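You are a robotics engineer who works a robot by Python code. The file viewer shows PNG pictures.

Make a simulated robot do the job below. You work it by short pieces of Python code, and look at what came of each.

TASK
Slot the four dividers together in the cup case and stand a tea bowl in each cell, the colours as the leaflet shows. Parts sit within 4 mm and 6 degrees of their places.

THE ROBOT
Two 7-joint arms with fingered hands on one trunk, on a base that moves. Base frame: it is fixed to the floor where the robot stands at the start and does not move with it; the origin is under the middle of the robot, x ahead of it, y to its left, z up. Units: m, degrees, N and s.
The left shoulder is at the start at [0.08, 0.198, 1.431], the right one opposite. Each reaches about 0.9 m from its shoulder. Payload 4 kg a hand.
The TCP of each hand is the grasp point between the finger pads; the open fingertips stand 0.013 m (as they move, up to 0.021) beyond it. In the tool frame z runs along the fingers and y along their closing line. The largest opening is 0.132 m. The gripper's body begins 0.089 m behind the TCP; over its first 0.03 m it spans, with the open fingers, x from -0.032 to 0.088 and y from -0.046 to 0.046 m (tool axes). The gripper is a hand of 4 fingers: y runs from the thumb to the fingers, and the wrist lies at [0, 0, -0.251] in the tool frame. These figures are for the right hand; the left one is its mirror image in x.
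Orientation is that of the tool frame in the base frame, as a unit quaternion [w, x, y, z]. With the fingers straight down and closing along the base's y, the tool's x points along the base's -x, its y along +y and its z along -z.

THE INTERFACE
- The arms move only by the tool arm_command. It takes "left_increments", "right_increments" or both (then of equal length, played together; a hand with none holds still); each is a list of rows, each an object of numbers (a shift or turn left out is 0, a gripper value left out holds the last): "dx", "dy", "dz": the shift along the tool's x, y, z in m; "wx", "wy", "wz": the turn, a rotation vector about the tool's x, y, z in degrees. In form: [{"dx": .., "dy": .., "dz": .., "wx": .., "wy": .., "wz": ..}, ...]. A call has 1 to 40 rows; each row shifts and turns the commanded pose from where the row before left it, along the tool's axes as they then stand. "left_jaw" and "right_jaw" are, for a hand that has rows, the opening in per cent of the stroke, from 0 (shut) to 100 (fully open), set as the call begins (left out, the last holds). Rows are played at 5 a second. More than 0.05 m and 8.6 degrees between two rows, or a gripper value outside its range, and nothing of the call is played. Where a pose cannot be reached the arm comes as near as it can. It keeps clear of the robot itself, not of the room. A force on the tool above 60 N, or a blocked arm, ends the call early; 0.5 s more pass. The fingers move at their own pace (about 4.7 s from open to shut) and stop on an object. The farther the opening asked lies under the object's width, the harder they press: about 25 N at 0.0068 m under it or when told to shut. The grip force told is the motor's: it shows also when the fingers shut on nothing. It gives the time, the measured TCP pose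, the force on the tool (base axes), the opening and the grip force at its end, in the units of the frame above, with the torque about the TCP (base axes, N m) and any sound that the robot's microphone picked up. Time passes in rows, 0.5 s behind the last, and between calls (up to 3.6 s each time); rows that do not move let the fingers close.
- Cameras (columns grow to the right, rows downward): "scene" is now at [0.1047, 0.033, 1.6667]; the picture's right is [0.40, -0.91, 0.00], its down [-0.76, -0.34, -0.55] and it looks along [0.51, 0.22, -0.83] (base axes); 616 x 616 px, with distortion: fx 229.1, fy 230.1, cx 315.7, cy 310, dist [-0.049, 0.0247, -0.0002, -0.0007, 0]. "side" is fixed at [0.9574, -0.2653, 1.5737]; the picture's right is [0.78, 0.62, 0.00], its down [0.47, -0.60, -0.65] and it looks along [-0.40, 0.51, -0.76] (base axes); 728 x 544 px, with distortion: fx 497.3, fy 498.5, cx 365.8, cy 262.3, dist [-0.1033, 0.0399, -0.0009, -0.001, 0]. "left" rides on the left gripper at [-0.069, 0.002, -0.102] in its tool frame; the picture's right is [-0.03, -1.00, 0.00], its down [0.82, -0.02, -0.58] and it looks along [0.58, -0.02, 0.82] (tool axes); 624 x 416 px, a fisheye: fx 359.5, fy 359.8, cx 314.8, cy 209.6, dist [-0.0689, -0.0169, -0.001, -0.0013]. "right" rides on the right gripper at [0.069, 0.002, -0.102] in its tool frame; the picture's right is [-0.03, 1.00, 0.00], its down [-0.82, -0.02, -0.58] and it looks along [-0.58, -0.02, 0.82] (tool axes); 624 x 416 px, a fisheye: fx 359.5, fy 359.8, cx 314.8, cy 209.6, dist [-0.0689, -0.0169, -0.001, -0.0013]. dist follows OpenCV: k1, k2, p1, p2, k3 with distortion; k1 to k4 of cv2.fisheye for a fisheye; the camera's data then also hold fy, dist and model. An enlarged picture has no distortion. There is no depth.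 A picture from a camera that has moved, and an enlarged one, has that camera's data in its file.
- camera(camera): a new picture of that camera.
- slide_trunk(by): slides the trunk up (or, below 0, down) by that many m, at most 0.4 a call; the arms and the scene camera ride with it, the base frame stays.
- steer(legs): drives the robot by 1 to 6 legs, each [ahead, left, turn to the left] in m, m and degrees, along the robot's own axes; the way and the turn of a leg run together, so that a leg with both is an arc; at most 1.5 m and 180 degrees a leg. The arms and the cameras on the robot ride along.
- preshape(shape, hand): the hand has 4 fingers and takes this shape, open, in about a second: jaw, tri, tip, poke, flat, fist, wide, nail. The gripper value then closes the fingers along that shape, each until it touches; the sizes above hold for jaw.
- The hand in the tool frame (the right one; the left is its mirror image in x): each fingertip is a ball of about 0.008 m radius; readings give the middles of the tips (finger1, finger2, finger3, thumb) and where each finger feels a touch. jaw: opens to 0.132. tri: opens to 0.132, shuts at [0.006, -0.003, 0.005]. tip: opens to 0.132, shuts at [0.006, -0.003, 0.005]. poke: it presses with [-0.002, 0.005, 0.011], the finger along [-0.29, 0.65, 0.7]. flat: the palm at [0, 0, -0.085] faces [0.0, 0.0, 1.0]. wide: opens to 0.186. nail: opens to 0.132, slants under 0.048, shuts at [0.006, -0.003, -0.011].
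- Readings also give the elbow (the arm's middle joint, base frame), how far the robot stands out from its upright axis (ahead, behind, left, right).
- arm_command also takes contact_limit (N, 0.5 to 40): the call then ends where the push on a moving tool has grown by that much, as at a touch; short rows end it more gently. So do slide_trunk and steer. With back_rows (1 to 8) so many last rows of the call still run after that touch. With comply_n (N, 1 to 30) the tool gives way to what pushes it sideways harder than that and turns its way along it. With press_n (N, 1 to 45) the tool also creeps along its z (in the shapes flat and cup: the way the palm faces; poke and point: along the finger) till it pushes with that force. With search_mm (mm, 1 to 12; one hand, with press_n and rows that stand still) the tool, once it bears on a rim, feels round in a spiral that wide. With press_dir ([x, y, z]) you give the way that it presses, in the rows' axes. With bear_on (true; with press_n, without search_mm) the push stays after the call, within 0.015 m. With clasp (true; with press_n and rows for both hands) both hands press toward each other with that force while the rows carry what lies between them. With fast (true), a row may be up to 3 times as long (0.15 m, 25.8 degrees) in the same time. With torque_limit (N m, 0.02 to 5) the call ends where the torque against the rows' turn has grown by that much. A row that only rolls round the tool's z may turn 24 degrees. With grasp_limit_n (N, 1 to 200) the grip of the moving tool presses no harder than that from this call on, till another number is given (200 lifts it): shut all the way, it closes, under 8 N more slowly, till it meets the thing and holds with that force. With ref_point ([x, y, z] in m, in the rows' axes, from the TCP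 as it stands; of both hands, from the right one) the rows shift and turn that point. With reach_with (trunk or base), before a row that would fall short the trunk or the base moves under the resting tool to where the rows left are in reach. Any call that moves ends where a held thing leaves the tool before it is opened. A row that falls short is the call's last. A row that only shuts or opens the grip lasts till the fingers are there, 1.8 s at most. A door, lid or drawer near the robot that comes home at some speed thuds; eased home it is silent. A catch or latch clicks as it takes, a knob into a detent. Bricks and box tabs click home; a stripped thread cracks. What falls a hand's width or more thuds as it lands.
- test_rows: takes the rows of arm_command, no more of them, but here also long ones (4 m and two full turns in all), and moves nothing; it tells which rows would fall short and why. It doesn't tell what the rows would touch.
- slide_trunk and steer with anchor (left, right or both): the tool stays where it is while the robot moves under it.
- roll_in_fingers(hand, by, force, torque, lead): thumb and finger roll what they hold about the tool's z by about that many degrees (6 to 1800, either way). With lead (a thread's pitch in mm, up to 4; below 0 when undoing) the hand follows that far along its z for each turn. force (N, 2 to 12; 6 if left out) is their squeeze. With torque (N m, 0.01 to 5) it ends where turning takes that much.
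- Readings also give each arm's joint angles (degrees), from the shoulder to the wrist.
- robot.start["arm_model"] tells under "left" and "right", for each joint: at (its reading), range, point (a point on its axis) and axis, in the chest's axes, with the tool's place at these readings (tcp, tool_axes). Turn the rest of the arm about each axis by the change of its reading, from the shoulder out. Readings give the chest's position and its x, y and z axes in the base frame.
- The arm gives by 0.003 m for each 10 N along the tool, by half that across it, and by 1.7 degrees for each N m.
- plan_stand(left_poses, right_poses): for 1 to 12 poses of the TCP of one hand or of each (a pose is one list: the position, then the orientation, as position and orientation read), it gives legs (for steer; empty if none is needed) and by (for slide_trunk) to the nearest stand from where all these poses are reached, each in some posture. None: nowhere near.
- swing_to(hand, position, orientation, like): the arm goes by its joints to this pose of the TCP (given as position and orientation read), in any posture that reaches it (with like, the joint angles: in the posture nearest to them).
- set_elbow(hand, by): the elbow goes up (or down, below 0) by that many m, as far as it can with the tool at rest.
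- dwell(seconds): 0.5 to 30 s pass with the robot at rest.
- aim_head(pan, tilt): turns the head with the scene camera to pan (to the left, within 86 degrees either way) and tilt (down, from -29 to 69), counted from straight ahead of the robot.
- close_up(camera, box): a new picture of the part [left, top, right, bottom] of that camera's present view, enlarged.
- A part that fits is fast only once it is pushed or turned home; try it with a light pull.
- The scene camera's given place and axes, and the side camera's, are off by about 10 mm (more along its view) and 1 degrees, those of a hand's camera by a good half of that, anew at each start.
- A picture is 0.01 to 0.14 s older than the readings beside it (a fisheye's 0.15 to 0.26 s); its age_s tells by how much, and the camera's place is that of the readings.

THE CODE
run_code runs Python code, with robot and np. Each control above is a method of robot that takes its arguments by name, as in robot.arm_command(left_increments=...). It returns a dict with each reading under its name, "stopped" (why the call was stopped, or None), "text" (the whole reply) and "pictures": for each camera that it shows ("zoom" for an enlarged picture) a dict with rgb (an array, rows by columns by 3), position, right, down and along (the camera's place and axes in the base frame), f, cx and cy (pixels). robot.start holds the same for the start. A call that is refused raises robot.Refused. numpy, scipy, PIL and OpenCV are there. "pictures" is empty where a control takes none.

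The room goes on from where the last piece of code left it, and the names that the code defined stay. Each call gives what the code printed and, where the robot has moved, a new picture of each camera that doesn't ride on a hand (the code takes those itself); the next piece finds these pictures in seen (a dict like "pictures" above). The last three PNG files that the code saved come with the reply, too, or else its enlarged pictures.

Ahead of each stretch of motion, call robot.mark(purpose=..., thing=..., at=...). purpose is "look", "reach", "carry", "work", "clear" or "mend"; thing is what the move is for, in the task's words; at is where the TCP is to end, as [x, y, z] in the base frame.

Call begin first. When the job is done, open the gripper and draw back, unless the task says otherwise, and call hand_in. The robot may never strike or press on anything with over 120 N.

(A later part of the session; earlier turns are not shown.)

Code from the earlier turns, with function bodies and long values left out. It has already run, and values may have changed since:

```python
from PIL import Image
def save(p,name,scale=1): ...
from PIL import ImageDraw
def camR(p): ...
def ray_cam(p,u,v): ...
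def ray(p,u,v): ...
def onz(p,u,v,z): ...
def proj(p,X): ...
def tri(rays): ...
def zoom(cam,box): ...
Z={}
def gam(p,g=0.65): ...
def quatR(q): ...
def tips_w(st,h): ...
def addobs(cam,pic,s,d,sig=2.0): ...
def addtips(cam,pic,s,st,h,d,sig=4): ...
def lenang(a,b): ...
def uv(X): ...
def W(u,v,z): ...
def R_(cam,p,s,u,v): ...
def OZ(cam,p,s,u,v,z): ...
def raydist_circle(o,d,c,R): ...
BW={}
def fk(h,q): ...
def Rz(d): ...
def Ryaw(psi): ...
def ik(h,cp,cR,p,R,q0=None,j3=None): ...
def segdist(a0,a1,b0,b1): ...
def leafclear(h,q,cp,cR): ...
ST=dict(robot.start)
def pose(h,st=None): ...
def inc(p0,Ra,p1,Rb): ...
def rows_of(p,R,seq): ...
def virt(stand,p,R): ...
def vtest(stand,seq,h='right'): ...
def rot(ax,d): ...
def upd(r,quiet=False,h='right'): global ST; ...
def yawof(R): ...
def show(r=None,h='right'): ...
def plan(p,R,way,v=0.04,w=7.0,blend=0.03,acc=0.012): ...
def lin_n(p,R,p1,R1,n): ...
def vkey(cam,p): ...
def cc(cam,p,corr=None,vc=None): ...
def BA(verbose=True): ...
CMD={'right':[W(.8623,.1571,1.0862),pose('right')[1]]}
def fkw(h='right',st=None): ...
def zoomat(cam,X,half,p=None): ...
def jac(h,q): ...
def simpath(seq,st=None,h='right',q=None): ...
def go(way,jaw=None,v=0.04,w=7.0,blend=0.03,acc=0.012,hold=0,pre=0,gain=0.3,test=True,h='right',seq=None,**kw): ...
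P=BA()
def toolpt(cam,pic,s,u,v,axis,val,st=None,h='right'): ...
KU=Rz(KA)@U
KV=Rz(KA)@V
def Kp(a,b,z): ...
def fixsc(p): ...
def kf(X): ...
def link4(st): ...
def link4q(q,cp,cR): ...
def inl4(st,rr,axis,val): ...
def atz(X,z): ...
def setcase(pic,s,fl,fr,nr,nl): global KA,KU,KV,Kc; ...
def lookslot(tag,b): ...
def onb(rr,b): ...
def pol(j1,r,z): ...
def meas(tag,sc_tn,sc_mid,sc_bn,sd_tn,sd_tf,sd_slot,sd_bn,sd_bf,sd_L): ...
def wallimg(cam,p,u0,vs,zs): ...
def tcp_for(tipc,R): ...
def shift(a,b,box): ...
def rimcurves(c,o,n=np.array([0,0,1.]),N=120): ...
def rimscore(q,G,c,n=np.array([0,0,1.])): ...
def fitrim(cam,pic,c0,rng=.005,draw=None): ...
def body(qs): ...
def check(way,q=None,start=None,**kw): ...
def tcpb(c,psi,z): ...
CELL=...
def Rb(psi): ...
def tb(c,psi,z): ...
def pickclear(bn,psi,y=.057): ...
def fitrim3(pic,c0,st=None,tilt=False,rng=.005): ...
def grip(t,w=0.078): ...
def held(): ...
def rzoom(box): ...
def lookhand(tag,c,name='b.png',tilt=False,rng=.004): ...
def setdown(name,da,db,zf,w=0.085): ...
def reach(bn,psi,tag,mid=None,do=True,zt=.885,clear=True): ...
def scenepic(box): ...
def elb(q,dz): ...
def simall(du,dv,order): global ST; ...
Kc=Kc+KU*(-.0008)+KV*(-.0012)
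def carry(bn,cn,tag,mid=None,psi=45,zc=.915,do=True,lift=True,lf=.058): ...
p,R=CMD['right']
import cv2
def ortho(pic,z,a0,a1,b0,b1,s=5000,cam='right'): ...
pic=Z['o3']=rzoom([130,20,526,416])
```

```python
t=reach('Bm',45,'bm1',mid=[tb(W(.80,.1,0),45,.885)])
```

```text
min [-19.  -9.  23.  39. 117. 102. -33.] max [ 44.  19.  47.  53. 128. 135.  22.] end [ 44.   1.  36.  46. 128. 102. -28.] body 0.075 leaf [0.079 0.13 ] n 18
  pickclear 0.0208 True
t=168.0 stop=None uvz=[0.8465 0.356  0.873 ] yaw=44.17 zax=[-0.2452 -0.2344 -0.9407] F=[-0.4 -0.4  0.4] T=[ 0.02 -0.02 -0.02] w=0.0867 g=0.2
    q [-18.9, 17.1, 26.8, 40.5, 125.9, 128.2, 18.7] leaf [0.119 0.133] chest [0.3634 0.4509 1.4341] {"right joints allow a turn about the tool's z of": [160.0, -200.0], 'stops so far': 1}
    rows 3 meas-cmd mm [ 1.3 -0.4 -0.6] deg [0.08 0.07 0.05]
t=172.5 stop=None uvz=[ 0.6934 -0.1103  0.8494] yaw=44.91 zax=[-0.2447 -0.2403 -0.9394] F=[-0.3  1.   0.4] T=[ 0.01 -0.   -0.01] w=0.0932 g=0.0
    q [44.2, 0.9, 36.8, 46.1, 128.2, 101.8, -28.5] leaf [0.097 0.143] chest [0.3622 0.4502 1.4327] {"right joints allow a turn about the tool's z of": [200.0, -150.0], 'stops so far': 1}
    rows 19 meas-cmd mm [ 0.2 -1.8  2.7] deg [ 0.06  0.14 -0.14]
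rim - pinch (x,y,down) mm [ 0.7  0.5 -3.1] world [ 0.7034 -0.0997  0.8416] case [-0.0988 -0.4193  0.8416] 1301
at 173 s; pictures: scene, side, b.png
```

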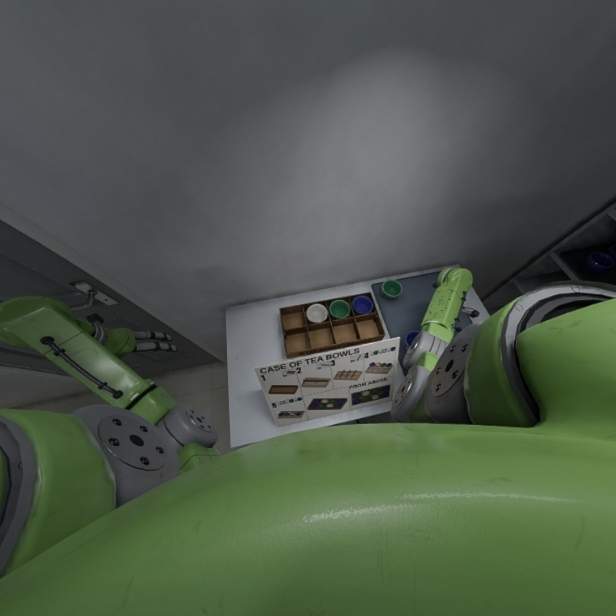

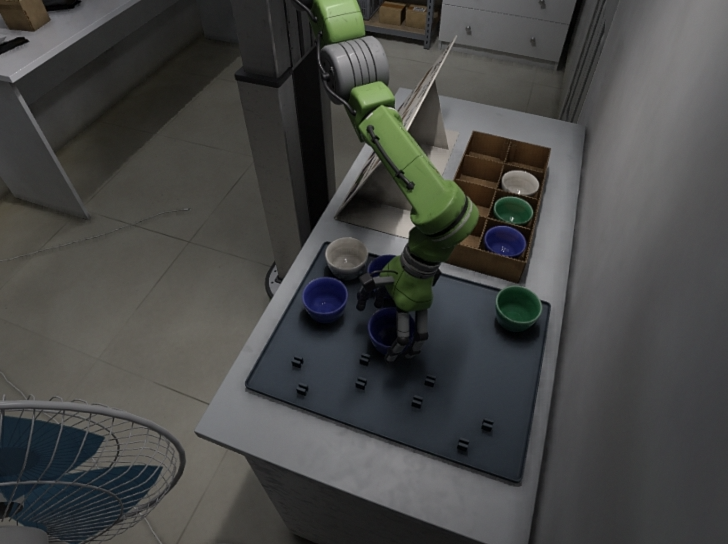

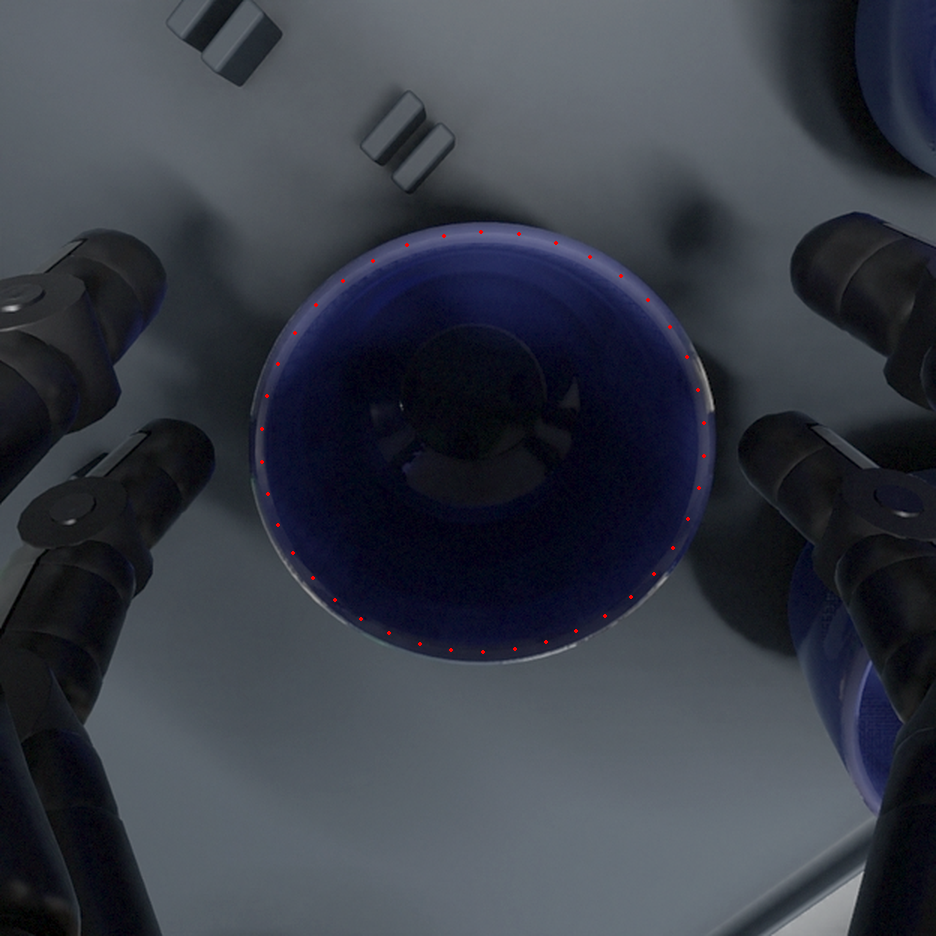

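```python
def grip2(t,depth=.0062,w=.068):
    p,R=CMD['right']; pm,Rm=pose('right'); d=t-Ryaw(yawof(R))@np.array([0,-.0004,-depth])
    if np.linalg.norm(d)<.0011: r=go([],jaw=w,hold=2,gain=0,grasp_limit_n=14)
    else:
        e=d+(pm-p)*.3
        r=go([],seq=[(p+e*.6,R),(p+e,R)],jaw=w,hold=6,gain=.2,grasp_limit_n=14)
    print(ST.get('right_touch'),ST['right_fingertips']); return r
r=grip2(t); t=lookhand('bm2',held())
carry('Bm','f4','x',mid=[tb(W(.80,.1,0),45,.915)],do=False)
```

```text
t=174.6 stop=None uvz=[ 0.6947 -0.1089  0.8451] yaw=45.00 zax=[-0.2439 -0.2422 -0.9391] F=[ 0.3 -1.3 -0.4] T=[-0.03 -0.   -0.02] w=0.0707 g=0.0
    q [44.2, 1.1, 36.2, 46.0, 128.5, 101.2, -28.0] leaf [0.096 0.143] chest [0.3622 0.4501 1.4327] {'left_mean force': [-0.06, 0.02, -0.02], 'right_mean force': [0.09, 0.11, -0.05], 'right_touch': [None, [-0.018, 0.0403, 0.0044], [-0.0183, -0.04, 0.0039], None], "right joints allow a turn about the tool's z of": [200.0, -150.0], 'stops so far': 1}
    rows 8 meas-cmd mm [ 2.5  0.6 -0.2] deg [-0.07  0.02  0.07]
[None, [-0.018, 0.0403, 0.0044], [-0.0183, -0.04, 0.0039], None] [[0.0177, 0.042, 0.0046], [-0.0177, 0.0457, 0.0051], [-0.018, -0.0456, 0.005], [0.0175, -0.0417, 0.0047]]
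rim - pinch (x,y,down) mm [ 0.5 -0.5 -6.6] world [ 0.7055 -0.0989  0.8408] case [-0.0967 -0.4184  0.8408] 1318
min [-29. -12.   2.  30. 111. 103. -39.] max [ 44.  41.  53.  54. 137. 144.  38.] end [-29.  41.   2.  30. 137. 113.  38.] body 0.068 leaf [0.096 0.139] n 22
min [-29. -11.   8.  34. 111. 103. -39.] max [ 44.  36.  53.  54. 134. 144.  34.] end [-29.  36.   8.  34. 134. 121.  34.] body 0.068 leaf [0.096 0.139] n 22
at 175 s; pictures: scene, side, b.png
```

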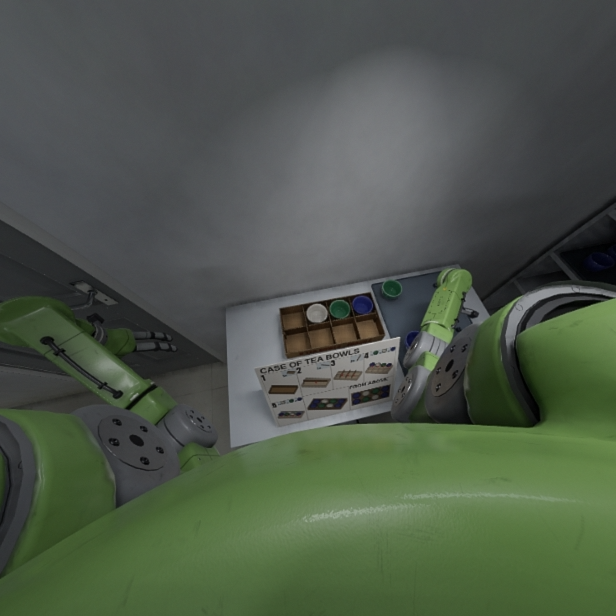

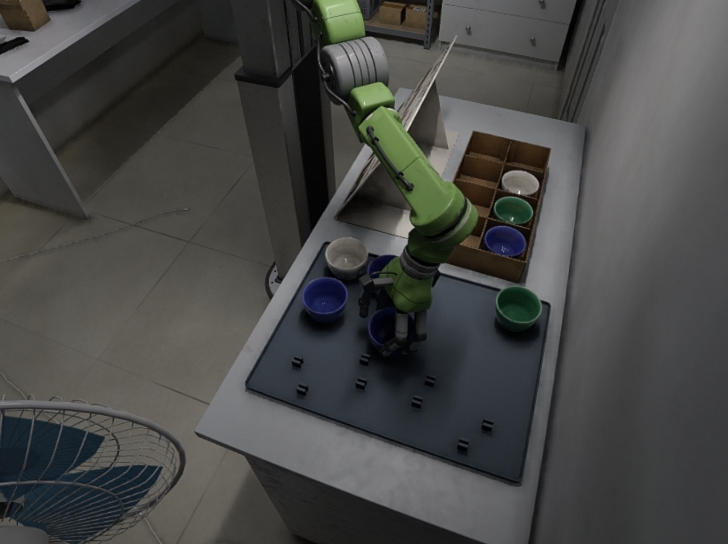

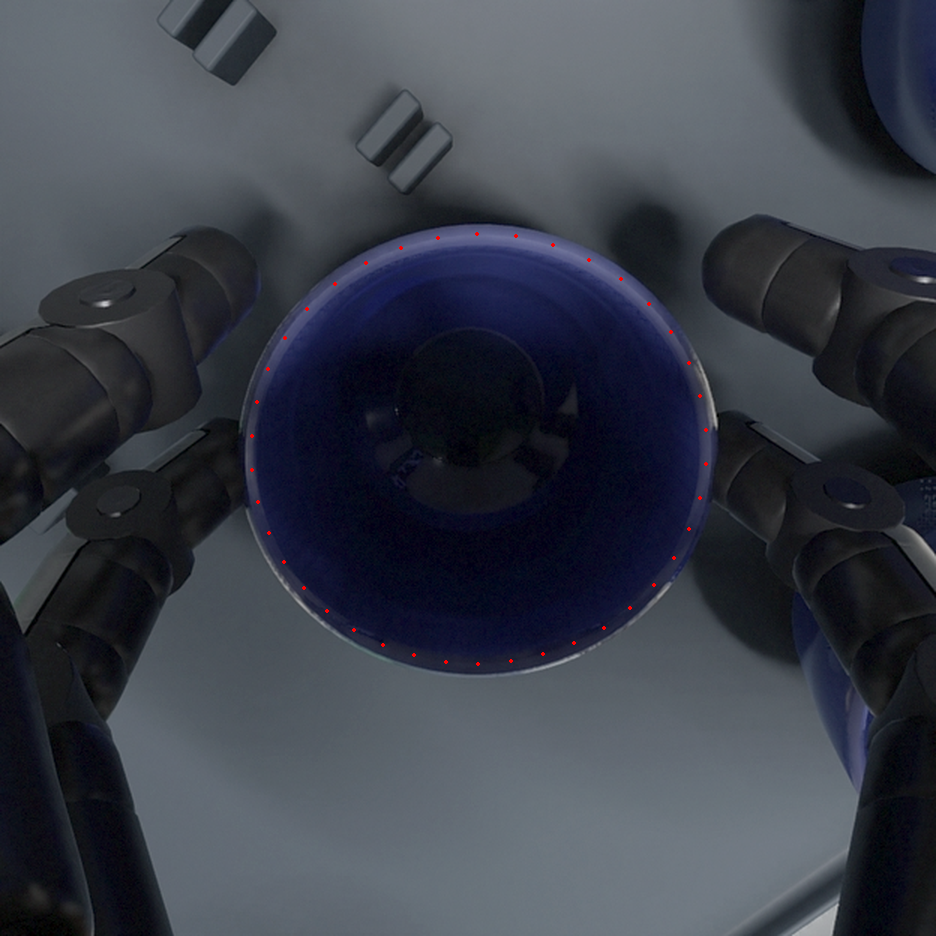

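```python
t=carry('Bm','f4','bm3',mid=[tb(W(.80,.1,0),45,.915)]); print(CELL['f4'])
```

```text
min [-29. -12.   2.  30. 111. 103. -39.] max [ 44.  41.  53.  54. 137. 144.  38.] end [-29.  41.   2.  30. 137. 113.  38.] body 0.068 leaf [0.096 0.139] n 22
min [-29. -11.   8.  34. 111. 103. -39.] max [ 44.  36.  53.  54. 134. 144.  34.] end [-29.  36.   8.  34. 134. 121.  34.] body 0.068 leaf [0.096 0.139] n 22
t=182.3 stop=None uvz=[0.8465 0.4535 0.8675] yaw=44.13 zax=[-0.2456 -0.2404 -0.9391] F=[ 0.2 -0.1 -0.8] T=[0.01 0.02 0.  ] w=0.0696 g=0.0
    q [-29.0, 35.1, 9.2, 34.5, 133.1, 121.3, 33.7] leaf [0.141 0.158] chest [0.3635 0.4515 1.4335] {'right_touch': [None, [-0.0173, 0.0396, 0.0042], [-0.0178, -0.0405, 0.0037], None], "right joints allow a turn about the tool's z of": [140.0, -210.0], 'stops so far': 1}
    rows 33 meas-cmd mm [-0.3  2.6 -1.4] deg [-0.13  0.01 -0.03]
rim - pinch (x,y,down) mm [ 0.6 -0.7 -7.2] world [0.8575 0.4632 0.8638] case [0.0474 0.1457 0.8638] 1532
(0.0477, 0.144)
at 182 s; pictures: scene, side, b.png, c.png
```

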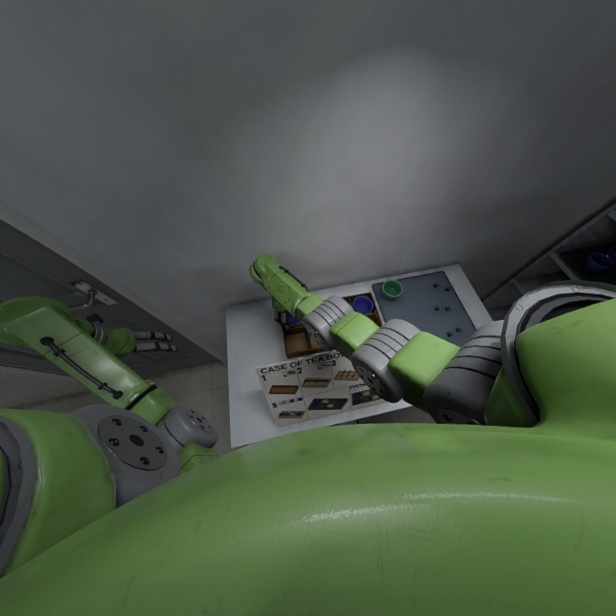

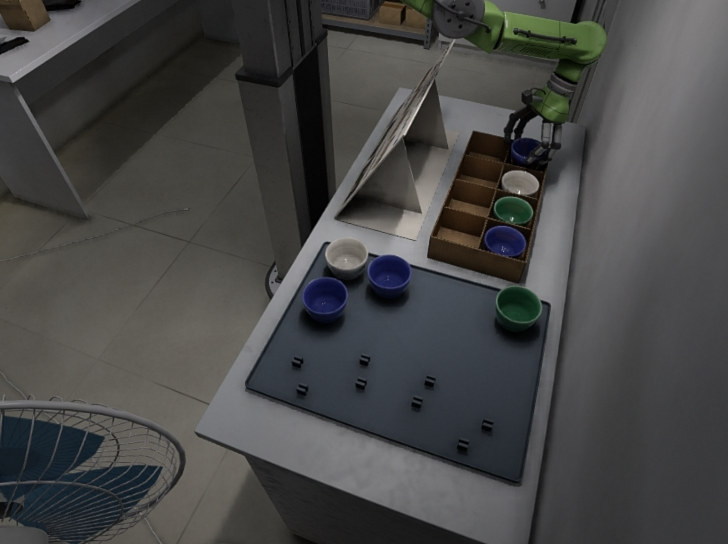

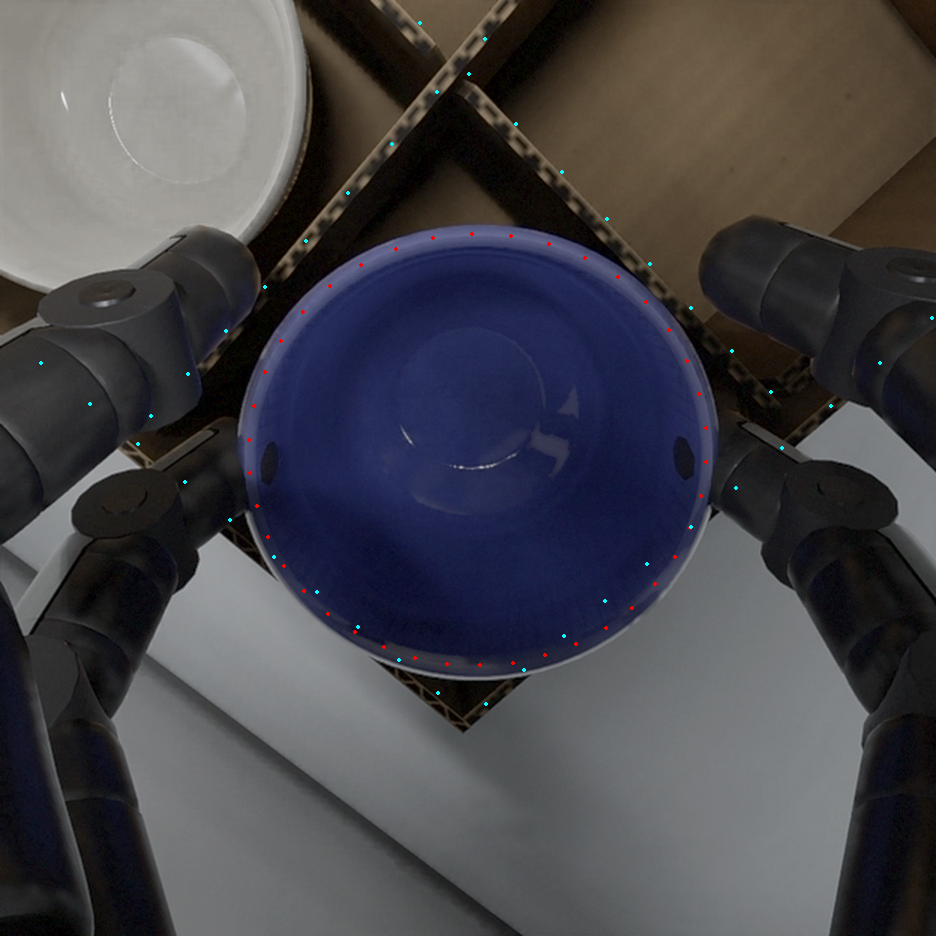

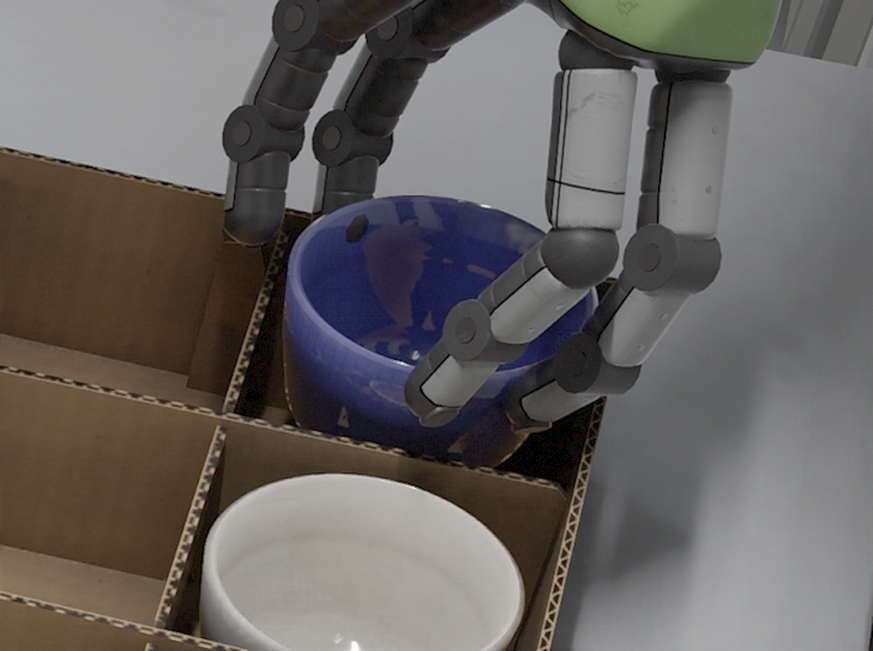

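```python
setdown('blue',0.0011,-0.0016,0.8415,w=0.0862)
t=lookhand('bm4',Kp(*CELL['f4'],.8406))
ortho(Z['rbm4'],.8445,-.03,.11,.05,.21).save('a.png')
```

```text
t=183.5 stop=None uvz=[0.8473 0.4515 0.8529] yaw=44.08 zax=[-0.2473 -0.2428 -0.938 ] F=[ 0.8  0.9 -1.6] T=[-0.   -0.01 -0.03] w=0.0696 g=0.1
    q [-28.7, 39.2, 4.2, 31.4, 136.4, 115.4, 37.1] leaf [0.144 0.164] chest [0.3636 0.4515 1.4335] {'right_touch': [None, [-0.0181, 0.0394, 0.0043], [-0.0173, -0.0397, 0.0037], None], "right joints allow a turn about the tool's z of": [130.0, -210.0], 'stops so far': 1}
    rows 4 meas-cmd mm [-0.5  1.2  0.1] deg [-0.2   0.1  -0.04]
pinch [0.0482 0.1446 0.842 ]
t=187.6 stop=None uvz=[0.8481 0.4517 0.8534] yaw=44.03 zax=[-0.2459 -0.2403 -0.939 ] F=[-0.1  0.1  1.9] T=[ 0.04 -0.01  0.  ] w=0.0836 g=0.0
    q [-28.7, 39.0, 4.4, 31.6, 136.4, 115.5, 37.0] leaf [0.143 0.163] chest [0.3633 0.4514 1.4336] {'left_mean force': [-0.04, -0.05, 0.03], 'right_mean force': [-0.04, -0.06, -1.09], 'right_touch': [None, [-0.0225, 0.0536, 0.0097], [-0.0236, -0.0574, -0.0006], None], "right joints allow a turn about the tool's z of": [130.0, -210.0], 'stops so far': 1}
    rows 1 meas-cmd mm [0.5 1.  0.6] deg [ 0.08 -0.07 -0.08]
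[[0.0177, 0.051, 0.0045], [-0.017, 0.0491, 0.0048], [-0.0179, -0.0481, 0.0055], [0.0183, -0.0512, 0.005]]
rim - pinch (x,y,down) mm [ 0.5 -0.7  1.3] world [0.8591 0.4614 0.8413] case [0.0491 0.1439 0.8413] 1534
at 188 s; pictures: scene, side, b.png, a.png
```

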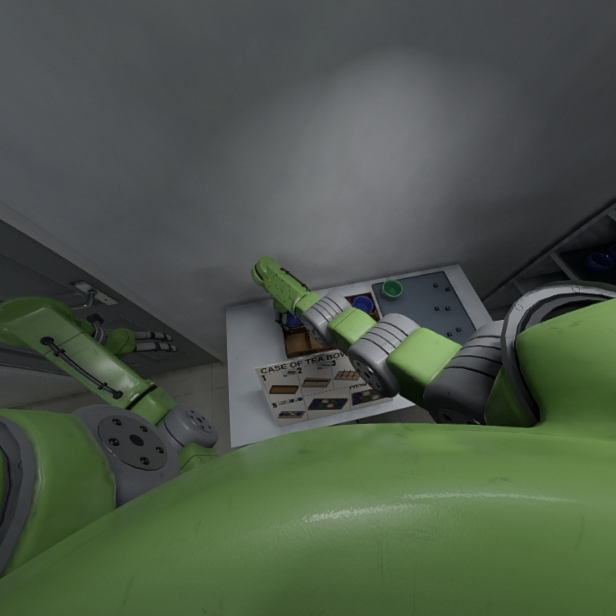

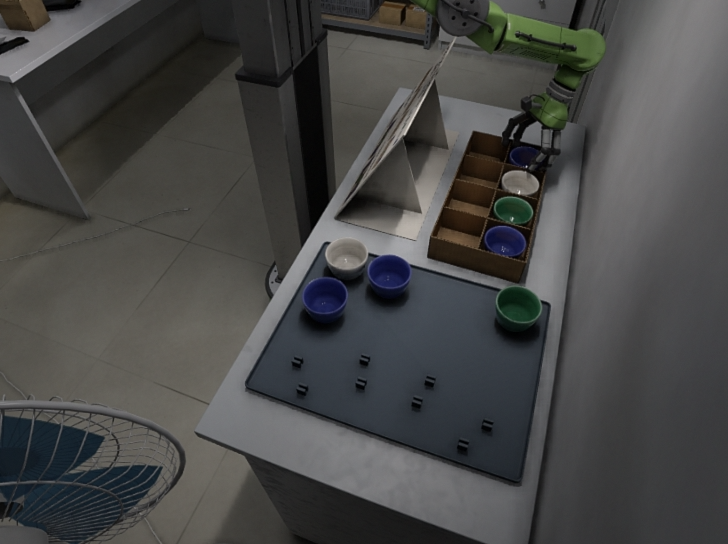

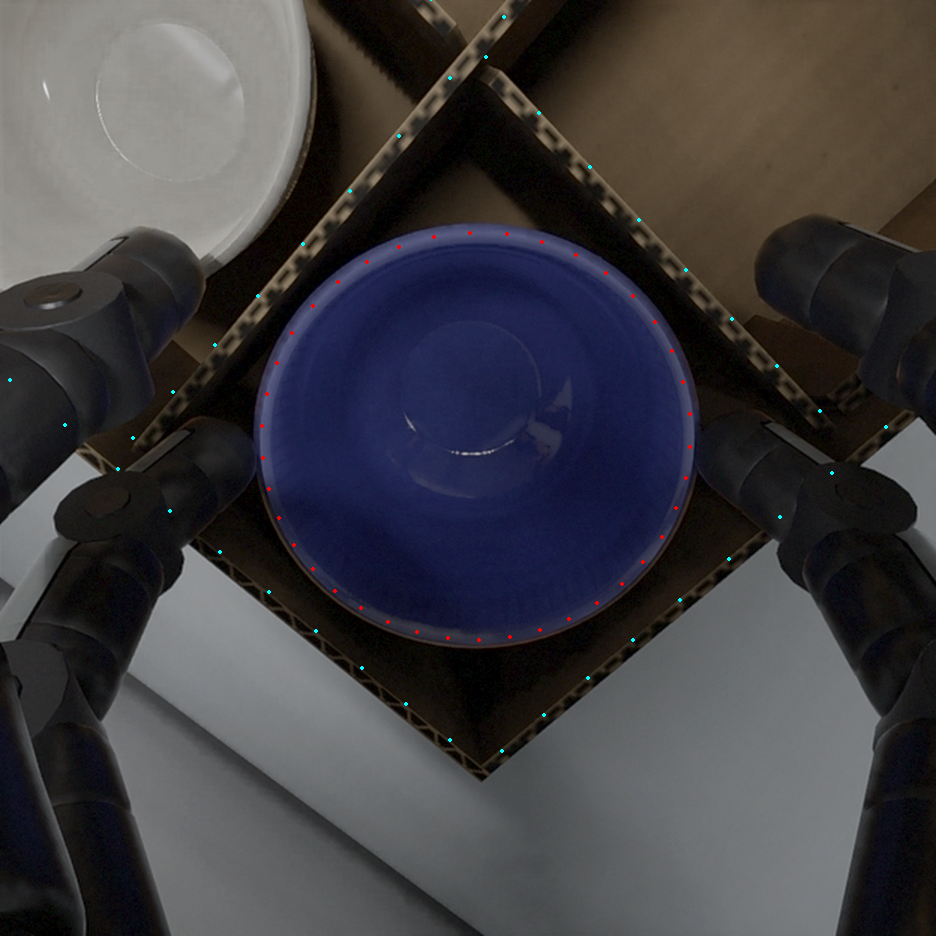

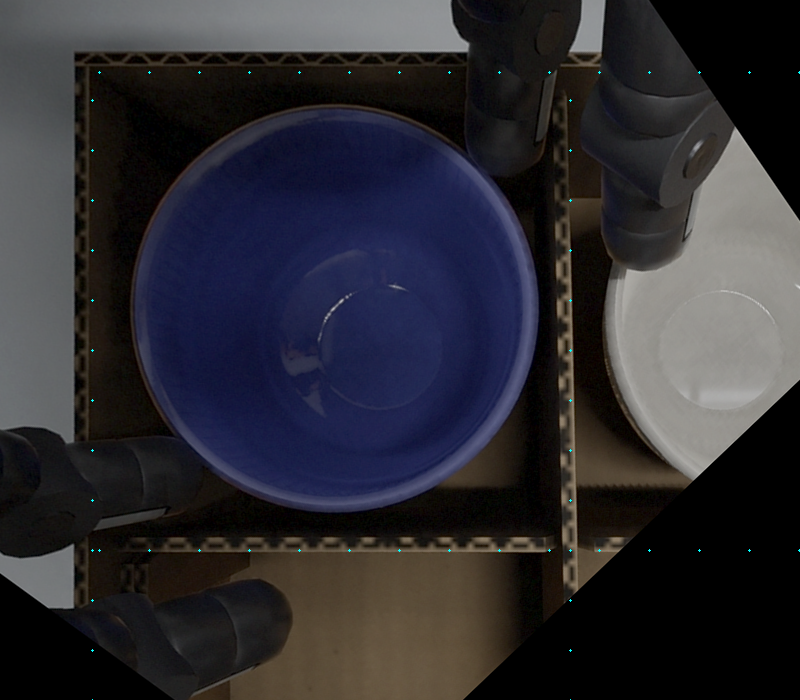

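```python
print({k:uv(v) for k,v in P.items() if np.shape(v)==(3,)})
pic=Z['strut']=zoom('side',[340,60,520,240]); save(gam(pic,.55),'a.png',1.3)
print(pic['rgb'].shape)
reach('Bn',40,'x',mid=[tb(W(.78,.07,0),45,.885)],do=False);
```

```text
{'A_bl': array([ 0.5166, -0.0684,  0.7898]), 'A_br': array([ 0.5158, -0.2536,  0.7898]), 'A_s': array([ 0.5178, -0.1614,  0.8146]), 'A_tl': array([ 0.5194, -0.0703,  0.8439]), 'A_tr': array([ 0.5185, -0.2509,  0.8439]), 'B_tf': array([ 0.7133, -0.1941,  0.8438]), 'B_tn': array([ 0.531 , -0.1946,  0.8438]), 'C1l': array([ 0.6721, -0.1448,  0.8018]), 'C1r': array([ 0.6719, -0.1538,  0.8018]), 'C2l': array([ 0.7917, -0.145 ,  0.8017]), 'C2r': array([ 0.7918, -0.154 ,  0.8018]), 'C3l': array([ 0.782 , -0.1895,  0.8018]), 'C3r': array([ 0.7821, -0.1987,  0.8019]), 'C_s': array([ 0.9561, -0.1538,  0.8149]), 'C_tl': array([ 0.9585, -0.0632,  0.8439]), 'C_tr': array([ 0.9571, -0.2443,  0.8437]), 'F_base': array([0.6723, 0.1647, 0.7831]), 'F_br': array([0.4805, 0.1636, 0.7866]), 'F_foot': array([0.6617, 0.2471, 0.7843]), 'F_pnr': array([0.4949, 0.1796, 0.8123]), 'F_tl': array([0.6304, 0.5841, 1.0448]), 'F_tr': array([0.6309, 0.1645, 1.045 ]), 'K_bfr': array([0.9015, 0.1225, 0.7817]), 'K_bnl': array([0.711 , 0.51  , 0.7815]), 'K_bnr': array([0.7075, 0.1236, 0.7817]), 'K_ffl': array([0.9021, 0.5049, 0.7845]), 'K_ffr': array([0.8984, 0.1244, 0.7845]), 'K_tfl': array([0.905 , 0.5083, 0.8466]), 'K_tfr': array([0.9015, 0.122 , 0.8466]), 'K_tnl': array([0.711 , 0.51  , 0.8465]), 'K_tnr': array([0.7075, 0.1236, 0.8465]), 'L_m1': array([ 0.7535, -0.2374,  0.7904]), 'L_m2': array([ 0.7681, -0.2373,  0.7905]), 'L_tf': array([ 0.9188, -0.2387,  0.8438]), 'L_tn': array([ 0.5451, -0.2394,  0.8438]), 'RL_bfi': array([0.8101, 0.5004, 0.7845]), 'RL_bni': array([0.8055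, 0.5002, 0.7845]), 'RL_bno': array([0.7922, 0.5005, 0.7845]), 'RL_tf': array([0.8242, 0.5002, 0.8364]), 'RL_tn': array([0.7921, 0.5002, 0.8364]), 'RR_tf': array([0.8202, 0.1309, 0.8364]), 'RR_tn': array([0.7886, 0.1321, 0.8364]), 'T_fr': array([ 0.9967, -0.3654,  0.7817]), 'T_nr': array([ 0.451 , -0.3658,  0.7819])}
(543, 728, 3)
min [-29. -25.   6.  32. 114. 103. -43.] max [ 58.  38.  47.  71. 135. 139.  36.] end [ 58. -21.  41.  68. 128. 103. -39.] body 0.046 leaf [0.074 0.125] n 22
  pickclear 0.019 True
at 188 s; pictures: a.png
```

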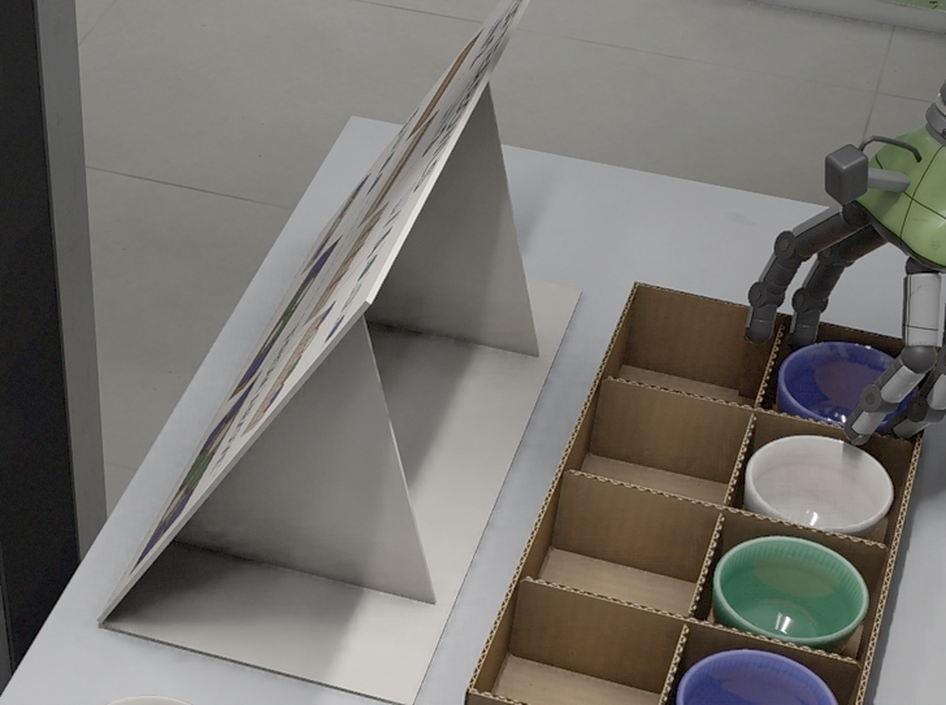

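```python
t=reach('Bn',40,'bn1',mid=[tb(W(.78,.07,0),45,.885)])
```

```text
min [-29. -25.   6.  32. 114. 103. -43.] max [ 58.  38.  47.  71. 135. 139.  36.] end [ 58. -21.  41.  68. 128. 103. -39.] body 0.046 leaf [0.074 0.125] n 22
  pickclear 0.019 True
t=189.3 stop=None uvz=[0.8467 0.4513 0.8734] yaw=44.13 zax=[-0.2456 -0.2404 -0.9391] F=[-0.5 -0.4 -0.6] T=[-0.02 -0.03  0.  ] w=0.0865 g=0.1
    q [-28.7, 33.7, 10.9, 35.5, 131.8, 123.4, 32.0] leaf [0.141 0.156] chest [0.3633 0.4514 1.4335] {"right joints allow a turn about the tool's z of": [140.0, -210.0], 'stops so far': 1}
    rows 3 meas-cmd mm [-1.   0.4 -1.5] deg [ 0.04 -0.02  0.07]
t=194.9 stop=None uvz=[ 0.5574 -0.087   0.8462] yaw=40.00 zax=[-0.2612 -0.2167 -0.9406] F=[-0.9 -0.  -0.6] T=[ 0.    0.   -0.01] w=0.0961 g=0.0
    q [58.1, -21.1, 42.1, 66.6, 128.4, 102.6, -38.6] leaf [0.124 0.194] chest [0.361  0.4489 1.4323] {"right joints allow a turn about the tool's z of": [210.0, -140.0], 'stops so far': 1}
    rows 23 meas-cmd mm [ 2.2 -1.9 -0.5] deg [ 0.18 -0.06 -0.04]
rim - pinch (x,y,down) mm [-0.7  1.2 -5.5] world [ 0.5689 -0.0758  0.8409] case [-0.2336 -0.3972  0.8409] 1316
at 195 s; pictures: scene, side, b.png
```

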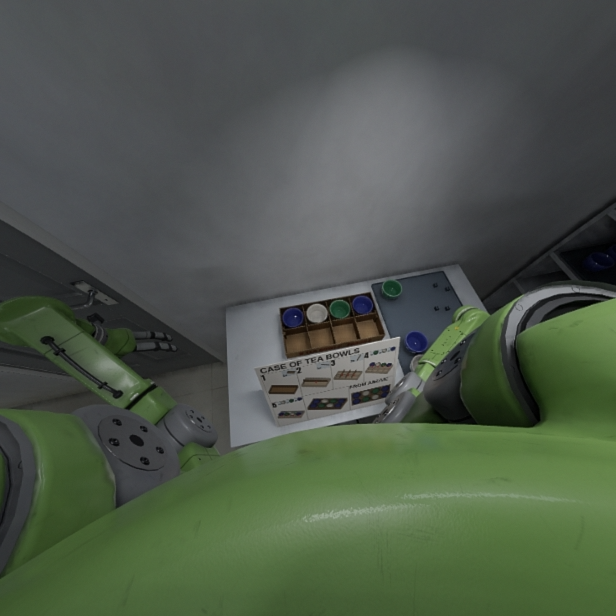

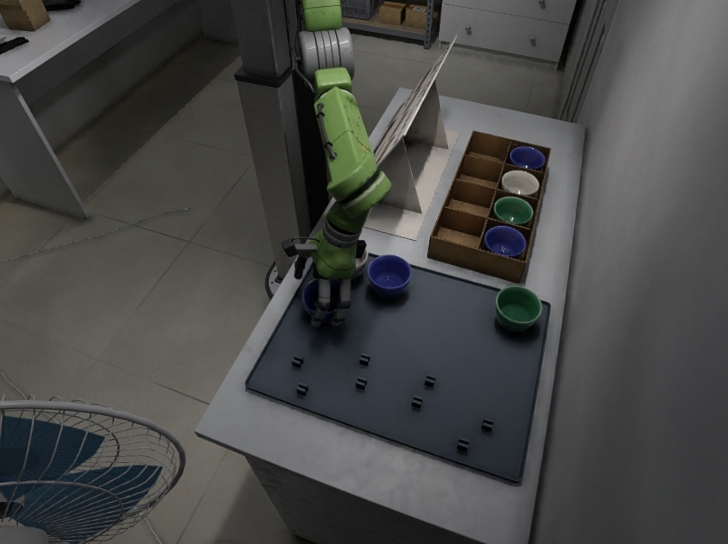

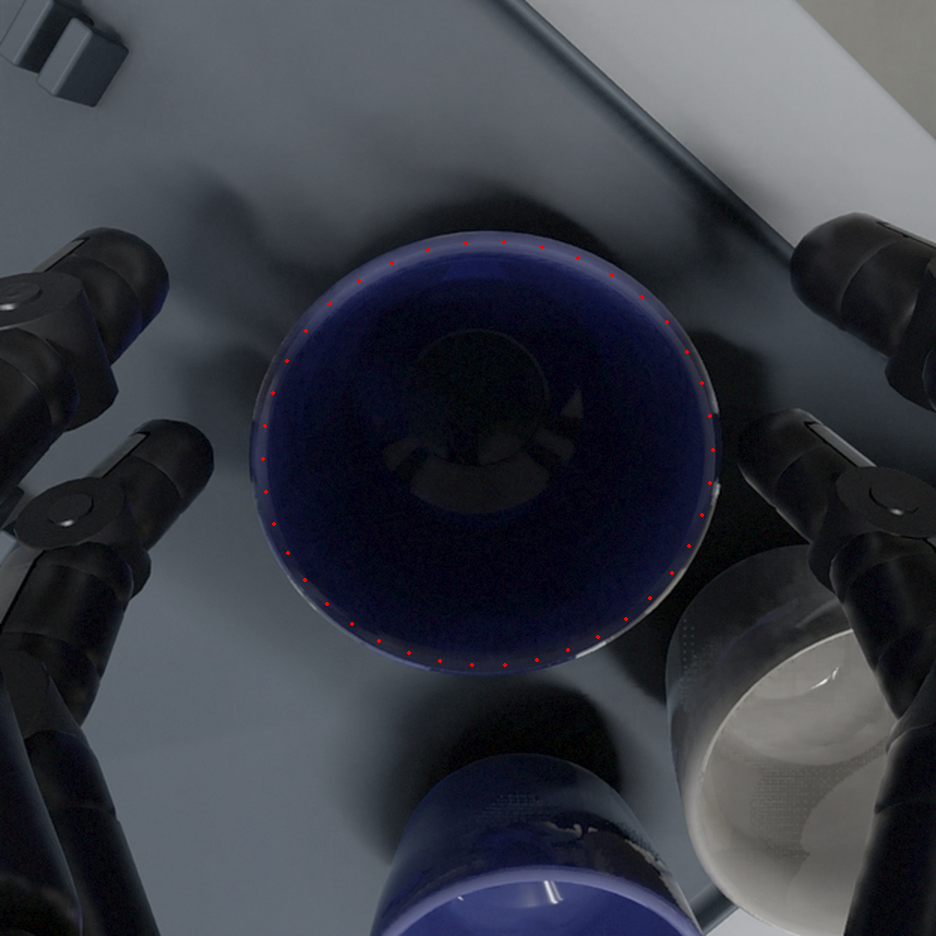

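```python
e0=np.array(ST['right_elbow'])
robot.mark(purpose='reach',thing='blue tea bowl',at=pose('right')[0].tolist())
r=upd(robot.set_elbow(hand='right',by=0.026)); CMD['right']=list(pose('right')); print(np.array(ST['right_elbow'])-e0)
t=lookhand('bn2',BW['Bn'])
carry('Bn','n1','x',mid=[tb(W(.76,.07,0),45,.915)],do=False)
```

```text
t=195.8 stop=None uvz=[ 0.5576 -0.0869  0.8465] yaw=40.13 zax=[-0.2587 -0.2187 -0.9409] F=[-0.4  0.3  0.2] T=[-0.05  0.01 -0.01] w=0.0961 g=0.1
    q [58.1, -26.7, 55.6, 54.7, 130.5, 97.6, -35.0] leaf [0.128 0.202] chest [0.3609 0.4493 1.4323] {'stops so far': 1}
[ 0.0022 -0.0058  0.019 ]
rim - pinch (x,y,down) mm [ 0.4  1.4 -5.8] world [ 0.568  -0.0762  0.8415] case [-0.2344 -0.3977  0.8415] 1330
min [  5. -35.  51.  50. 114.  99. -43.] max [ 57. -18.  69.  60. 130. 135.  -0.] end [  5. -18.  51.  52. 123. 121.  -0.] body 0.024 leaf [0.059 0.162] n 16
min [  5. -35.  55.  50. 114.  99. -43.] max [ 57. -20.  69.  60. 130. 134.  -3.] end [  5. -20.  55.  52. 121. 125.  -3.] body 0.024 leaf [0.069 0.167] n 16
at 196 s; pictures: scene, side, b.png
```

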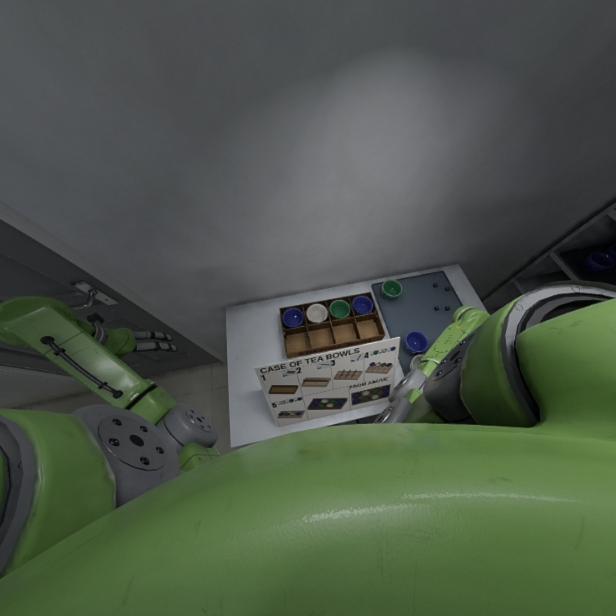

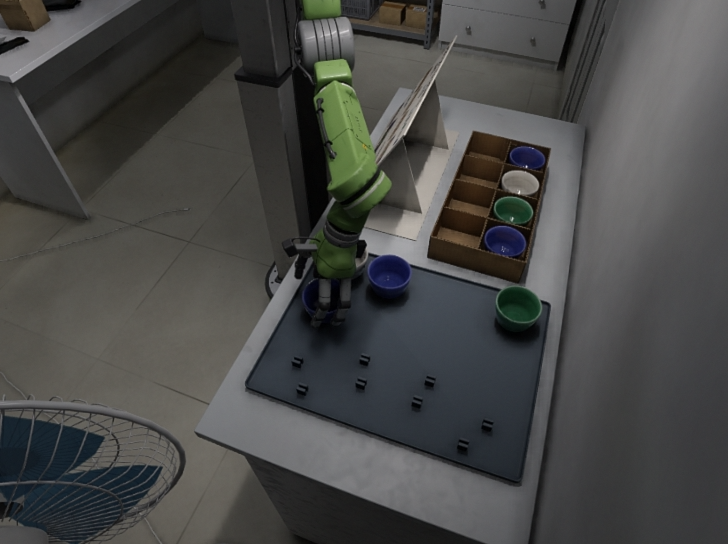

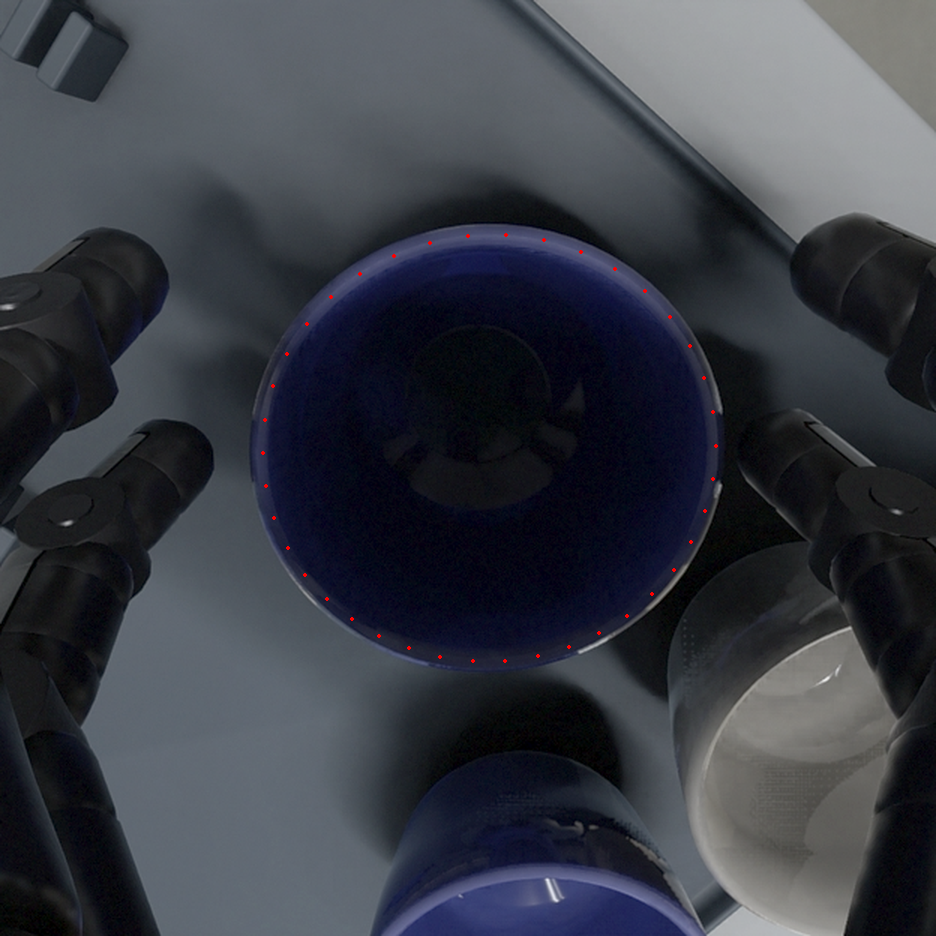

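```python
Kc=Kc+KU*.0005+KV*.0005
r=grip2(t); t=lookhand('bn3',held(),name='a.png')
tt=Ryaw(yawof(pose('right')[1])).T@t*1000
assert abs(tt[0])<2 and tt[2]<-4.8 and ST['right_touch'][1] and ST['right_touch'][2] and ST['right_width']<.072
t=carry('Bn','n1','bn4',mid=[tb(W(.76,.07,0),45,.915)]); print(CELL['n1'])
ortho(Z['rbn4'],.8455,-.11,.03,-.21,-.05).save('a.png')
save(gam(zoom('side',[310,20,560,280]),.6),'c.png',1.3)
```

```text
t=197.8 stop=None uvz=[ 0.5562 -0.0861  0.8458] yaw=40.15 zax=[-0.2591 -0.2169 -0.9412] F=[-0.7 -0.9 -0.6] T=[0.03 0.03 0.  ] w=0.0706 g=0.1
    q [58.1, -26.9, 55.4, 55.0, 130.5, 97.5, -35.0] leaf [0.128 0.202] chest [0.361  0.4489 1.4323] {'left_mean force': [-0.17, -0.11, 0.32], 'right_mean force': [0.16, -0.14, -0.51], 'right_touch': [None, [-0.0187, 0.0402, 0.0042], [-0.0184, -0.04, 0.0039], None], "right joints allow a turn about the tool's z of": [210.0, -150.0], 'stops so far': 1}
    rows 8 meas-cmd mm [ 0.1 -0.4 -0.3] deg [ 0.11  0.02 -0.02]
[None, [-0.0187, 0.0402, 0.0042], [-0.0184, -0.04, 0.0039], None] [[0.0179, 0.0431, 0.0056], [-0.0178, 0.0455, 0.0055], [-0.018, -0.046, 0.0044], [0.0181, -0.0419, 0.005]]
rim - pinch (x,y,down) mm [ 0.5 -0.1 -6.9] world [ 0.5675 -0.0767  0.8419] case [-0.2354 -0.3987  0.8419] 1295
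min [  4. -35.  51.  50. 114.  99. -43.] max [ 58. -18.  69.  61. 130. 135.  -0.] end [  4. -18.  51.  52. 123. 121.  -0.] body 0.023 leaf [0.059 0.161] n 16
min [  4. -35.  55.  50. 114.  99. -43.] max [ 58. -20.  69.  61. 130. 134.  -3.] end [  4. -20.  55.  52. 121. 125.  -3.] body 0.023 leaf [0.069 0.166] n 16
t=203.1 stop=None uvz=[0.747  0.1653 0.8679] yaw=44.39 zax=[-0.2477 -0.2396 -0.9387] F=[ 0.  -0.3 -1.4] T=[0.01 0.05 0.03] w=0.0693 g=0.1
    q [4.7, -21.0, 54.8, 53.0, 121.3, 124.5, -3.3] leaf [0.068 0.169] chest [0.3626 0.4489 1.4329] {'right_touch': [None, [-0.018, 0.0398, 0.004], [-0.0181, -0.0399, 0.0043], None], "right joints allow a turn about the tool's z of": [190.0, -180.0], 'stops so far': 1}
    rows 24 meas-cmd mm [-0.9  0.5 -1. ] deg [-0.03  0.19  0.15]
rim - pinch (x,y,down) mm [ 0.5 -0.8 -8.1] world [0.758  0.1749 0.8651] case [-0.0485 -0.1444  0.8651] 1490
(-0.0477, -0.144)
at 203 s; pictures: scene, side, b.png, a.png, c.png
```

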